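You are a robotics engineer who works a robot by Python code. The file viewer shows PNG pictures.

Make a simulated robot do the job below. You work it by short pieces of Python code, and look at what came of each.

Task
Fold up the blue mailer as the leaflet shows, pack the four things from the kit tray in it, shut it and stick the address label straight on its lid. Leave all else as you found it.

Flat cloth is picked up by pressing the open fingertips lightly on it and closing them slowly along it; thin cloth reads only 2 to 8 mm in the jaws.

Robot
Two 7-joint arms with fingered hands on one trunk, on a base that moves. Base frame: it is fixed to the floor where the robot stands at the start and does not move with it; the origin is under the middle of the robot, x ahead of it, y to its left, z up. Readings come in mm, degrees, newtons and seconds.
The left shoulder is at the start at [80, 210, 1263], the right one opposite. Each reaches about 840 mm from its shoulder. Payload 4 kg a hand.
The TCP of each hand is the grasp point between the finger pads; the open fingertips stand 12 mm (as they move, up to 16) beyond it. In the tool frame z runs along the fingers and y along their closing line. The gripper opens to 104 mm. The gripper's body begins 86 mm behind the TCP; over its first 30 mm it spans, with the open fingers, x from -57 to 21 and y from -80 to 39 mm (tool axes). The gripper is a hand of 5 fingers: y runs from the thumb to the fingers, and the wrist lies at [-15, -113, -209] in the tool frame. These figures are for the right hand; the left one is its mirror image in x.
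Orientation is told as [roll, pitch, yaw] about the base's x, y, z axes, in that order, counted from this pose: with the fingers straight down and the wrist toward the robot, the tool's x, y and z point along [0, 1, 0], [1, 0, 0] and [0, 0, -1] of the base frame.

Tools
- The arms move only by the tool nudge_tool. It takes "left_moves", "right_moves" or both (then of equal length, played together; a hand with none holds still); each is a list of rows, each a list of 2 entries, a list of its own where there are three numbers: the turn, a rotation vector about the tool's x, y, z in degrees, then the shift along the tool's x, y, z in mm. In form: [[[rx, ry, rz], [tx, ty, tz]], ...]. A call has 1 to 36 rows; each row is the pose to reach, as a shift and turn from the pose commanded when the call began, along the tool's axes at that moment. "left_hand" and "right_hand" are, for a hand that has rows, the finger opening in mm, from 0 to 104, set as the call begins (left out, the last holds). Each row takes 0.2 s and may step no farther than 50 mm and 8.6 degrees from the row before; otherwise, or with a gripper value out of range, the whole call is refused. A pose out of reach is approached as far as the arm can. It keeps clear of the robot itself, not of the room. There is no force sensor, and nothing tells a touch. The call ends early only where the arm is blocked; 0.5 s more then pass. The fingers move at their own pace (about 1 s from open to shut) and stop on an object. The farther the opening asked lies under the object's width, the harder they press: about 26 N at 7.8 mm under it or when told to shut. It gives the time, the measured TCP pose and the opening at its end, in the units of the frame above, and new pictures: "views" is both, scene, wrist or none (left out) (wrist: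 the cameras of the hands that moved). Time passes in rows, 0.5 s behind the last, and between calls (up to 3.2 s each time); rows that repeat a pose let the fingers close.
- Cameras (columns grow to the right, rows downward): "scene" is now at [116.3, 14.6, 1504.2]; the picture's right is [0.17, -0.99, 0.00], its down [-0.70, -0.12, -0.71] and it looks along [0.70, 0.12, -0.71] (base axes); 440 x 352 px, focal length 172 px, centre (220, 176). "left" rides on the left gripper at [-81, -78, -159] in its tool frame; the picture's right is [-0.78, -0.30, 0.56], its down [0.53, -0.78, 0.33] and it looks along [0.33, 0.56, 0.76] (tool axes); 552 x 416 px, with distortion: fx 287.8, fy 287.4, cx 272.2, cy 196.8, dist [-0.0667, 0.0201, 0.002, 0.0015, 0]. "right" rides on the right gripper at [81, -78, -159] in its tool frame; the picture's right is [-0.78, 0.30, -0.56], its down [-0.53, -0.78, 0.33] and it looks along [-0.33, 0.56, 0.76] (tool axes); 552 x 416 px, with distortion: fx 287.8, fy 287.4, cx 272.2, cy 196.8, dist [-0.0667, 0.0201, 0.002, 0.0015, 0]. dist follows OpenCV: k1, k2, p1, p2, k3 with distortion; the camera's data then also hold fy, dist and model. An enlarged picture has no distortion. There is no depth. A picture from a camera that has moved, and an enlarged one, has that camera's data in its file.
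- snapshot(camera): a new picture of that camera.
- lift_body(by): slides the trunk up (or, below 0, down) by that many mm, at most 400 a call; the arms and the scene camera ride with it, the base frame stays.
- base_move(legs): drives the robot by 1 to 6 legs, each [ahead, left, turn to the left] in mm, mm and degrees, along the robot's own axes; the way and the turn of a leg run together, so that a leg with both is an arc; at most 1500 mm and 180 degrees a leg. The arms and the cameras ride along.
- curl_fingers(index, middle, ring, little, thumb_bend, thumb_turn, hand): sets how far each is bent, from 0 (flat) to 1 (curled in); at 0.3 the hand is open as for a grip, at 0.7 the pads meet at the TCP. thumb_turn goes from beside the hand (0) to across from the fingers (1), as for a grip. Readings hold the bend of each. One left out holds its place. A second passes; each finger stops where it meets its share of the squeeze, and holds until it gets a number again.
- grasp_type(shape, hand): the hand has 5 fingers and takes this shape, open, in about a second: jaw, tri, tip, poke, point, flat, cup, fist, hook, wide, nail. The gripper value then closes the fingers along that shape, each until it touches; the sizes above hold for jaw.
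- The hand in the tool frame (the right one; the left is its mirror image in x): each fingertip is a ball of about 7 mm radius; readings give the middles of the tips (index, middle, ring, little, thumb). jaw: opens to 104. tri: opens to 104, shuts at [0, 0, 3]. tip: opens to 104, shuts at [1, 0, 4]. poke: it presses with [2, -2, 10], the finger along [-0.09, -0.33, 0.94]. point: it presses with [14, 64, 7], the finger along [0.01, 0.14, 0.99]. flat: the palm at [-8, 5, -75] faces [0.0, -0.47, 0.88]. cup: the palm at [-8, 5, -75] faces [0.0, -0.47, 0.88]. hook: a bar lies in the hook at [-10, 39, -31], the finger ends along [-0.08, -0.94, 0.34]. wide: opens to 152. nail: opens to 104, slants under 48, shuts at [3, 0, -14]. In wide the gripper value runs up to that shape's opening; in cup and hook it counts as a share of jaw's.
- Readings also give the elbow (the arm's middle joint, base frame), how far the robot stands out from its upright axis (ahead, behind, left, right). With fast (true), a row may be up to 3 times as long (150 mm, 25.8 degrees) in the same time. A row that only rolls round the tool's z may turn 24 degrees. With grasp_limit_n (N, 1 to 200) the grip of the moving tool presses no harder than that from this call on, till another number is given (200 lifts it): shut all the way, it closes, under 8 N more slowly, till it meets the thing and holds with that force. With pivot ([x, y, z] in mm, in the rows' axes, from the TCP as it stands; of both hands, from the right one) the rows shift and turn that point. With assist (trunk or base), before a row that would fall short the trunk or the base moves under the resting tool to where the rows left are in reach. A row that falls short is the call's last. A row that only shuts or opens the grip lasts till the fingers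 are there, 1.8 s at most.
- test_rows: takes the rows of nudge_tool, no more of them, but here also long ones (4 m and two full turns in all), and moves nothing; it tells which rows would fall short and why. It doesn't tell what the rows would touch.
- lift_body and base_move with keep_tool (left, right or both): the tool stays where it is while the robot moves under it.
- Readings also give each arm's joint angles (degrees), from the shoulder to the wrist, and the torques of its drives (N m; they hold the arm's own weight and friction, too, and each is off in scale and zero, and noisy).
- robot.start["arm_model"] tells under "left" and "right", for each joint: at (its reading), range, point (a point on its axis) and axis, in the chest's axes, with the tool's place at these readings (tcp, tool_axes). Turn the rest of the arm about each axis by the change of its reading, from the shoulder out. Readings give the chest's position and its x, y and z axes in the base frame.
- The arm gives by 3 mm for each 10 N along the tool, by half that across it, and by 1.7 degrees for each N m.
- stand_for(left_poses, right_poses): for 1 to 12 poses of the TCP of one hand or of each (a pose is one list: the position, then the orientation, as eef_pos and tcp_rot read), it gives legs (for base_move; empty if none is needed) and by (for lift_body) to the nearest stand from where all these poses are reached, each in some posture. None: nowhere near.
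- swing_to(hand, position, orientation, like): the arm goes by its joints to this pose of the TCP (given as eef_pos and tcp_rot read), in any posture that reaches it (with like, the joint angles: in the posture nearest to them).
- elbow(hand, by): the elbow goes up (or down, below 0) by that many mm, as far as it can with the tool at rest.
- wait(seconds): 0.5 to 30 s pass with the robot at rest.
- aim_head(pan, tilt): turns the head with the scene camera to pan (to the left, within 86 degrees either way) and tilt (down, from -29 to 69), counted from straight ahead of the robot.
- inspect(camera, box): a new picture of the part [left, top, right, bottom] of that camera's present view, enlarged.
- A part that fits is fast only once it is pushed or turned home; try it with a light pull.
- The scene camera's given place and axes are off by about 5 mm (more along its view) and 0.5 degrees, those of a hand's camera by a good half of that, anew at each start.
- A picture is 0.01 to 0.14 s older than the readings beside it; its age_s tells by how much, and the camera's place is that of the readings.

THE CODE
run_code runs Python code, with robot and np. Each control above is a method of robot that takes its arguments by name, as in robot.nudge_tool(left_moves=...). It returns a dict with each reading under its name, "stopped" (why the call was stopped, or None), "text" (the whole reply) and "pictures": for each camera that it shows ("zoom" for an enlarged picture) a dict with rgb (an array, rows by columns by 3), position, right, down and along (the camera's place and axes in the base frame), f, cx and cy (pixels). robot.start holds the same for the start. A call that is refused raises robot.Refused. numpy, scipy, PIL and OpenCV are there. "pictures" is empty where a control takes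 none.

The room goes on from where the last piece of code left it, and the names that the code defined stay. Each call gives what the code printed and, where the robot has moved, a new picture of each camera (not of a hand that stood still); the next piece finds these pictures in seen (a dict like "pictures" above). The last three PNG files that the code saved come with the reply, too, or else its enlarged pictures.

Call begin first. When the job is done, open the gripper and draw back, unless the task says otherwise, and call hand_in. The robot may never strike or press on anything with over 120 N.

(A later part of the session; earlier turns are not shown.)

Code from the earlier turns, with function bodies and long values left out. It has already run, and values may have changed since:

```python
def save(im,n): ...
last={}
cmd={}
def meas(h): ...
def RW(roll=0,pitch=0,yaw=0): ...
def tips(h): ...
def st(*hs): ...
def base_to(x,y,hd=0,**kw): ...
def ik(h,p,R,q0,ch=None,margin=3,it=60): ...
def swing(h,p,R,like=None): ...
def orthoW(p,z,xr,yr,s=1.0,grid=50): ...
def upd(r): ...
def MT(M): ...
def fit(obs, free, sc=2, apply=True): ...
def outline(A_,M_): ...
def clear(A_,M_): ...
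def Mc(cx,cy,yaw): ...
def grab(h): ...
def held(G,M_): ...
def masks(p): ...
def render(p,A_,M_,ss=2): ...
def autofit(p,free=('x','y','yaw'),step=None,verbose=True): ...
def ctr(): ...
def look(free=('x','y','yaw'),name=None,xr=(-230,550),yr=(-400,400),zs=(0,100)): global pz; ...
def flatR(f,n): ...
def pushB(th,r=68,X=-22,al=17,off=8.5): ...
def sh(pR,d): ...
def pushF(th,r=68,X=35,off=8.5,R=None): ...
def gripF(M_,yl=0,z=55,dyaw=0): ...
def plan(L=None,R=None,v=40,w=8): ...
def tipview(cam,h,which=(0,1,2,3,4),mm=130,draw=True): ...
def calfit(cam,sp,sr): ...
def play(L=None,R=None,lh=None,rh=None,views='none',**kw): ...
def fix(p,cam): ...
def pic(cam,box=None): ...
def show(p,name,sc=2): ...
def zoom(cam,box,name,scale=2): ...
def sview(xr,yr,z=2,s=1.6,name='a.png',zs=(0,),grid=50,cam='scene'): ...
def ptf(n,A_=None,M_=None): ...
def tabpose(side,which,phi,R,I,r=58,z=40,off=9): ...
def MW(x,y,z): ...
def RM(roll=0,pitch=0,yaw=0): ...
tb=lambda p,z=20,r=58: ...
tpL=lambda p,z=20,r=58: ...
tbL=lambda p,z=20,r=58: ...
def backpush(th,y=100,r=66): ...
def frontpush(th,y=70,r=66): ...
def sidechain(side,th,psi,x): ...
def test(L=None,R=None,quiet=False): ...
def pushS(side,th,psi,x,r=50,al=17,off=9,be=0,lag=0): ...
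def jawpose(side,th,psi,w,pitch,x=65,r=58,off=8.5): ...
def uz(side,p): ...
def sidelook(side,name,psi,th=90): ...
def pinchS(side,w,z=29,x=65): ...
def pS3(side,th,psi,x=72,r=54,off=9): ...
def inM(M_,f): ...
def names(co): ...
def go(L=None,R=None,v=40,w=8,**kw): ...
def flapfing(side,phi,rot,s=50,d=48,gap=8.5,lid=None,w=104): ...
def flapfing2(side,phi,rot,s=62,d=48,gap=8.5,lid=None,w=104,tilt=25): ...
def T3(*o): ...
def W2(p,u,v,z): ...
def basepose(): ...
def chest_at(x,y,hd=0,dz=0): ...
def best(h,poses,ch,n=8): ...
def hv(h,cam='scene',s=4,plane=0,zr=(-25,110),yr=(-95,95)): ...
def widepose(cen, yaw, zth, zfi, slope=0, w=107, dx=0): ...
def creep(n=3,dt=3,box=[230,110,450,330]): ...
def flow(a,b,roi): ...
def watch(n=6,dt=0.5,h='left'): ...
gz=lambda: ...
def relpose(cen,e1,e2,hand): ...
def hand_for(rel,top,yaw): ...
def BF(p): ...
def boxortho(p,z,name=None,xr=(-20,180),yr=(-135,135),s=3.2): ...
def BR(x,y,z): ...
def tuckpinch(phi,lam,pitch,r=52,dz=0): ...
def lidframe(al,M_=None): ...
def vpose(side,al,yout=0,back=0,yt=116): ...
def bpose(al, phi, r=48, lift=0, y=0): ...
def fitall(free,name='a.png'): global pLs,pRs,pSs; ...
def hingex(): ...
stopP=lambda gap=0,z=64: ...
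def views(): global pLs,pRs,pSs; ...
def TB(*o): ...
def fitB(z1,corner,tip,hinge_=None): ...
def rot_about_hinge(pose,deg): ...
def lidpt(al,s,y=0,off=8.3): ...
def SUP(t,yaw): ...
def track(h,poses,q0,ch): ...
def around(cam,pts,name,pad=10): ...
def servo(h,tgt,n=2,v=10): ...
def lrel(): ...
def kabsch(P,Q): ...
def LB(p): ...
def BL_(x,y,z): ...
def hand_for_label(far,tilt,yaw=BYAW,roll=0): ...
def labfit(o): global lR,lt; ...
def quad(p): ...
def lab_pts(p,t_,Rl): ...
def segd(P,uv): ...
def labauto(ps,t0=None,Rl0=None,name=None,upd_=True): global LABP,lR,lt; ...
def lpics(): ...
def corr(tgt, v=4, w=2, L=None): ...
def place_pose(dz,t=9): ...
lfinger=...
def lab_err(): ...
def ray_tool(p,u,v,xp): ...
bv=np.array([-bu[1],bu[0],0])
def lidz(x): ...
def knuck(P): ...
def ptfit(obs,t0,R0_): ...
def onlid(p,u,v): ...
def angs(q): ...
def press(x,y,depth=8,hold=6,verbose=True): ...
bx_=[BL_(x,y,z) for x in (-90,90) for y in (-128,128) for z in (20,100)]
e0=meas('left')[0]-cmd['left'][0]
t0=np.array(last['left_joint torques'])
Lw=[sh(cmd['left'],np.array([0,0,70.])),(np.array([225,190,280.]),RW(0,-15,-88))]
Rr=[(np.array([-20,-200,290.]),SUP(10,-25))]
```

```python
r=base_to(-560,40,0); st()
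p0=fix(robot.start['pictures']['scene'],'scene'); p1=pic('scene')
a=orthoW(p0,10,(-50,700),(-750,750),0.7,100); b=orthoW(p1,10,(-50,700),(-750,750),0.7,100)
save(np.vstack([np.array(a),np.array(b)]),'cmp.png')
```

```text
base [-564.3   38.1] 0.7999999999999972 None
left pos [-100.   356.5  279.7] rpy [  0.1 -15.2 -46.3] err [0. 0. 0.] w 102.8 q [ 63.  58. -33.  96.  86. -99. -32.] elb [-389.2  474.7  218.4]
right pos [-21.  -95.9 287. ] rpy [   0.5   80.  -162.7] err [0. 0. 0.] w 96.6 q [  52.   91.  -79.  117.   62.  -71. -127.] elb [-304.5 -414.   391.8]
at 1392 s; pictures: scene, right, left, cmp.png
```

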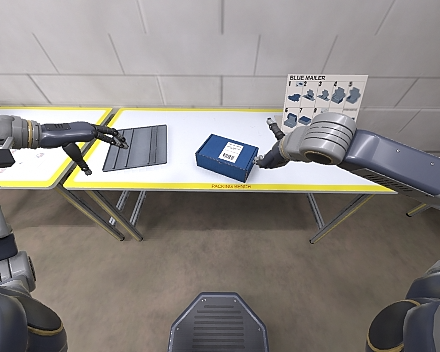

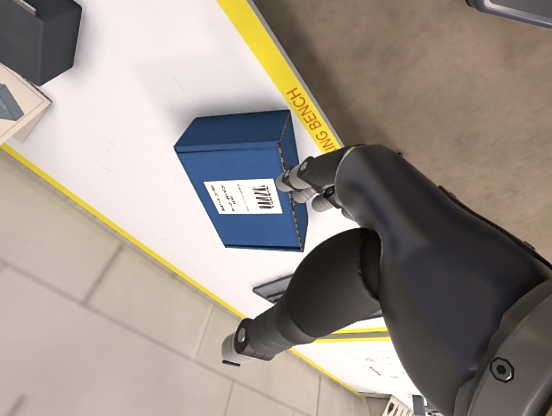

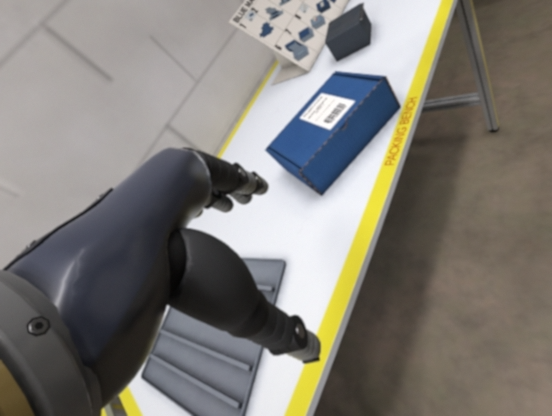

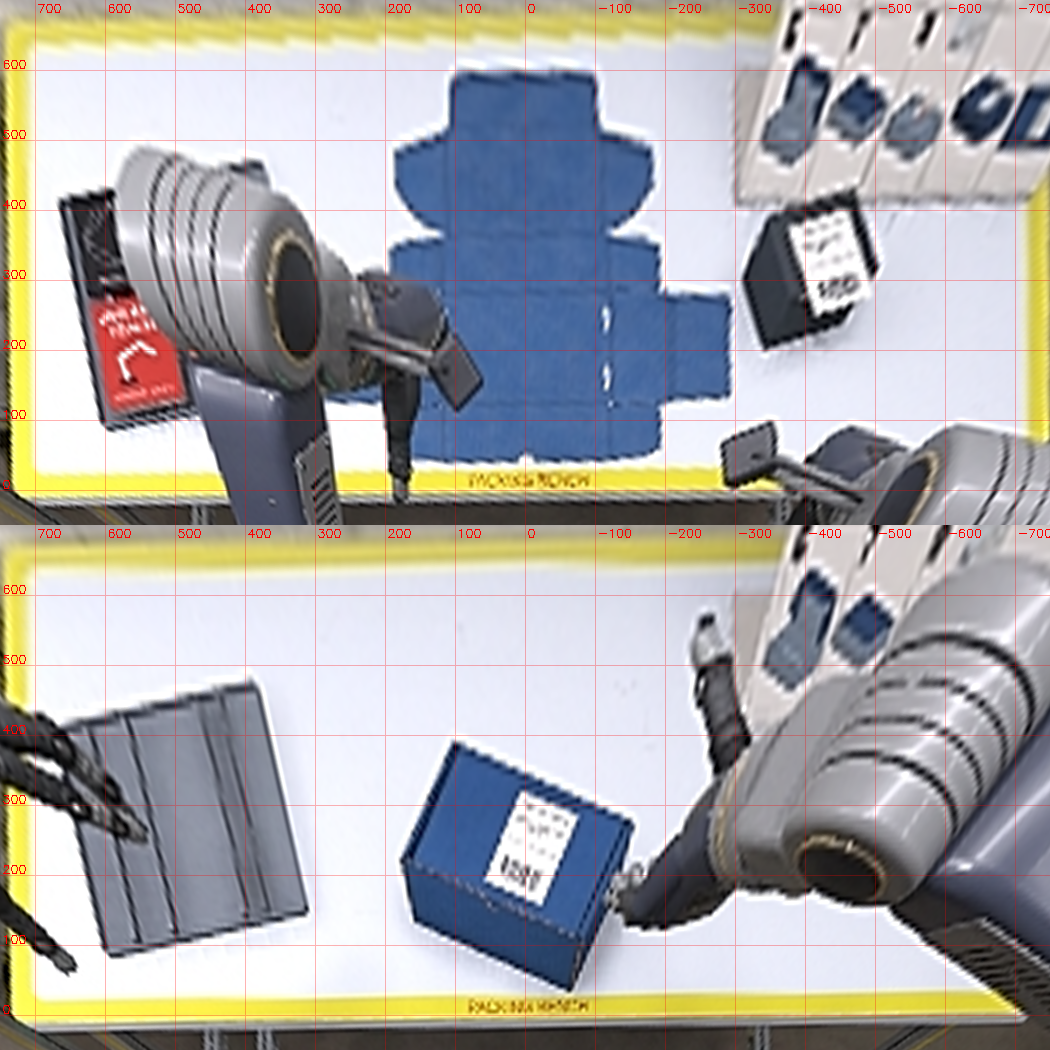

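```python
r=base_to(-700,40,0.8)
tp=(np.array([-220,-420,200.]),RW(0,-15,-25))
q,ok=ik('right',*tp,[-20,40,-20,100,0,-90,20],None); print(q,ok)
r=swing('right',*tp,like=q if ok else None); upd(robot.wait(seconds=5)); st()
p1=sview((100,620),(-720,-250),z=None,zs=(0,80),name=None)
a=orthoW(p0,0,(100,620),(-720,-250),1.2,50); b=orthoW(p1,0,(100,620),(-720,-250),1.2,50)
save(np.hstack([np.array(a),np.array(b)]),'cmp.png')
pS=sview((0,600),(-620,700),z=None,zs=(0,100),name='s.png')
pS=around('scene',bx_,'s2.png',3)
```

```text
base [-698.5   39.9] 0.8999999999999986 None
[ 32.1  31.6   9.7 110.6   8.2 -91.4 -12.8] True
left pos [-231.9  359.7  279.5] rpy [  0.1 -15.1 -46.3] err [-0.1  0.3  0. ] w 102.8 q [ 63.  58. -33.  96.  85. -99. -32.] elb [-521.9  475.9  215.3]
right pos [-219.2 -420.4  201.1] rpy [ -0.2 -15.2 -25.1] err [ 0.8 -0.4  1.1] w 96.6 q [-11.  59.  71. 111. -20. -87. -53.] elb [-368.6 -100.9  231.1]
at 1411 s; pictures: scene, right, left, cmp.png, s.png, s2.png
```

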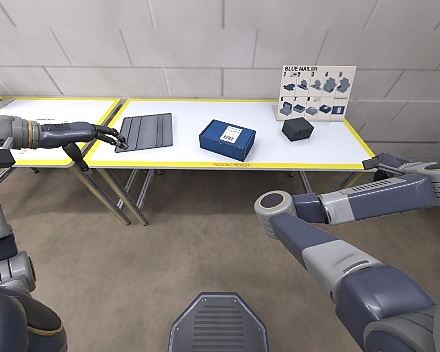

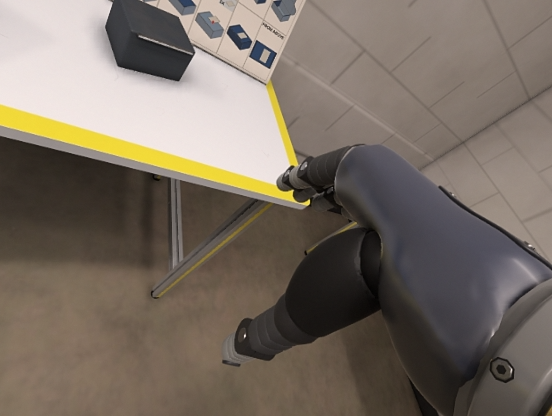

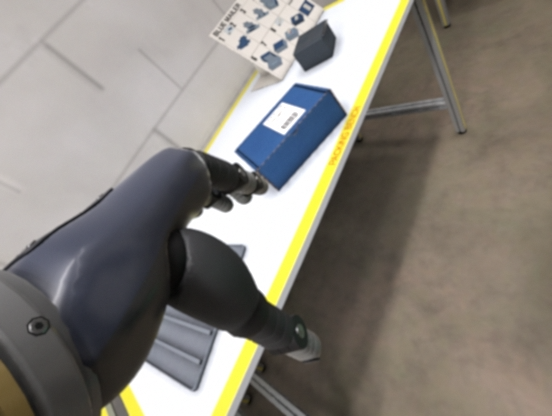

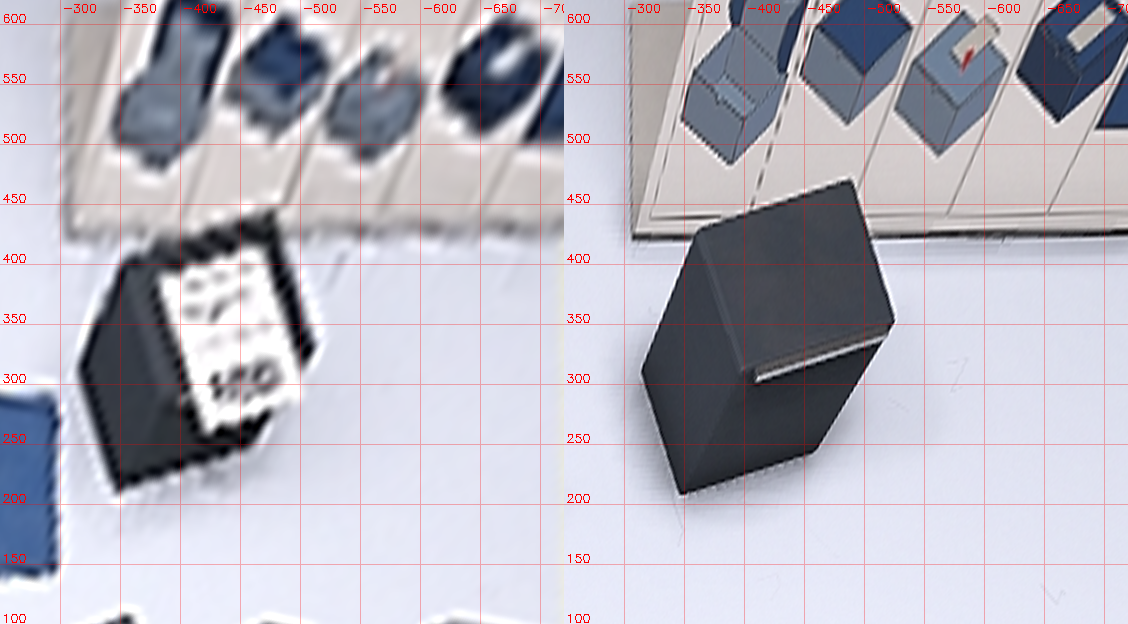

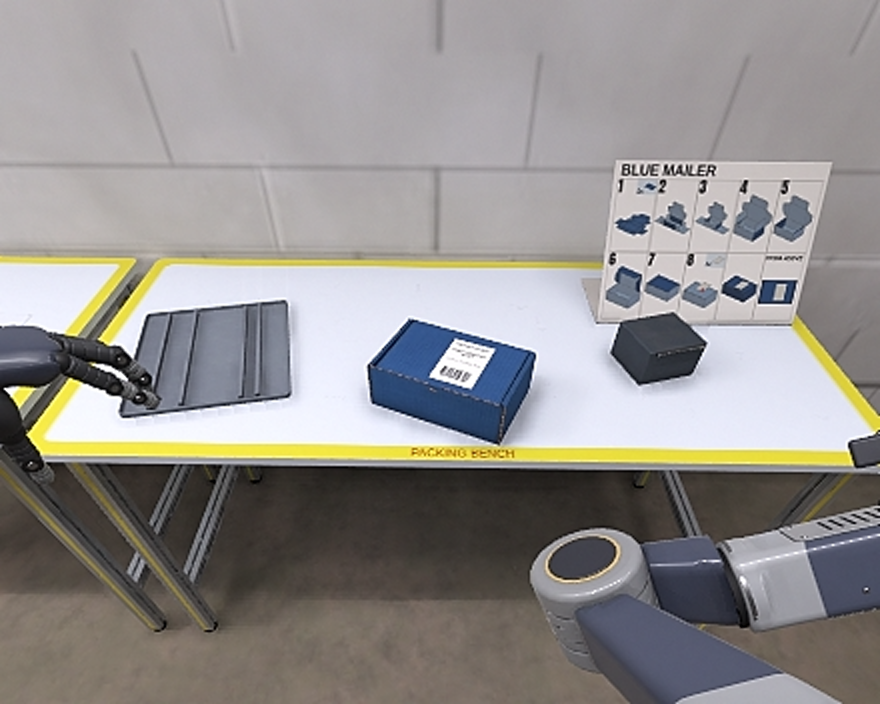

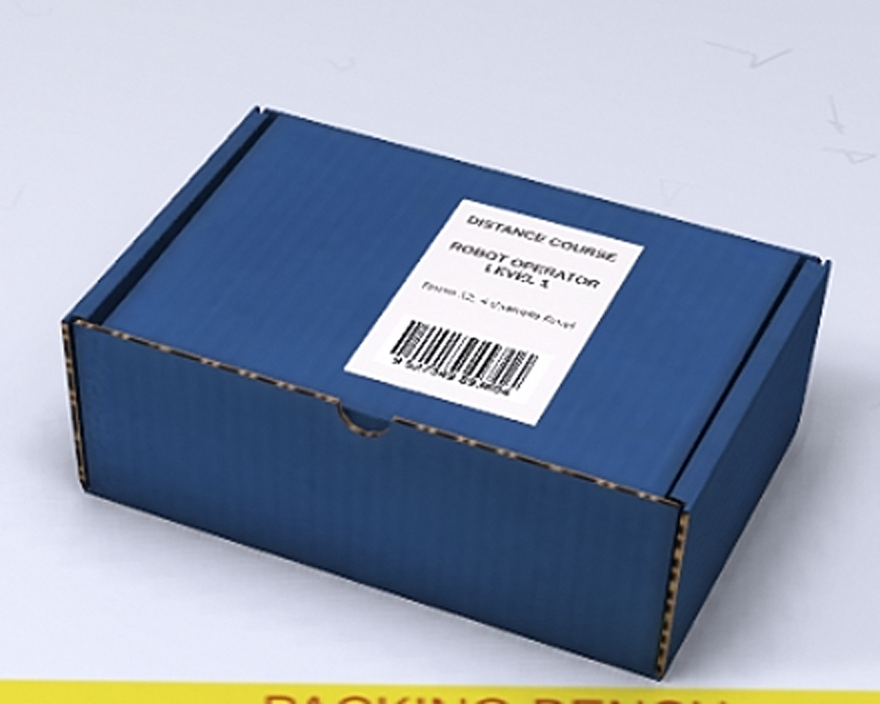

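Request:
hand_in()

```text
Handed in.
```

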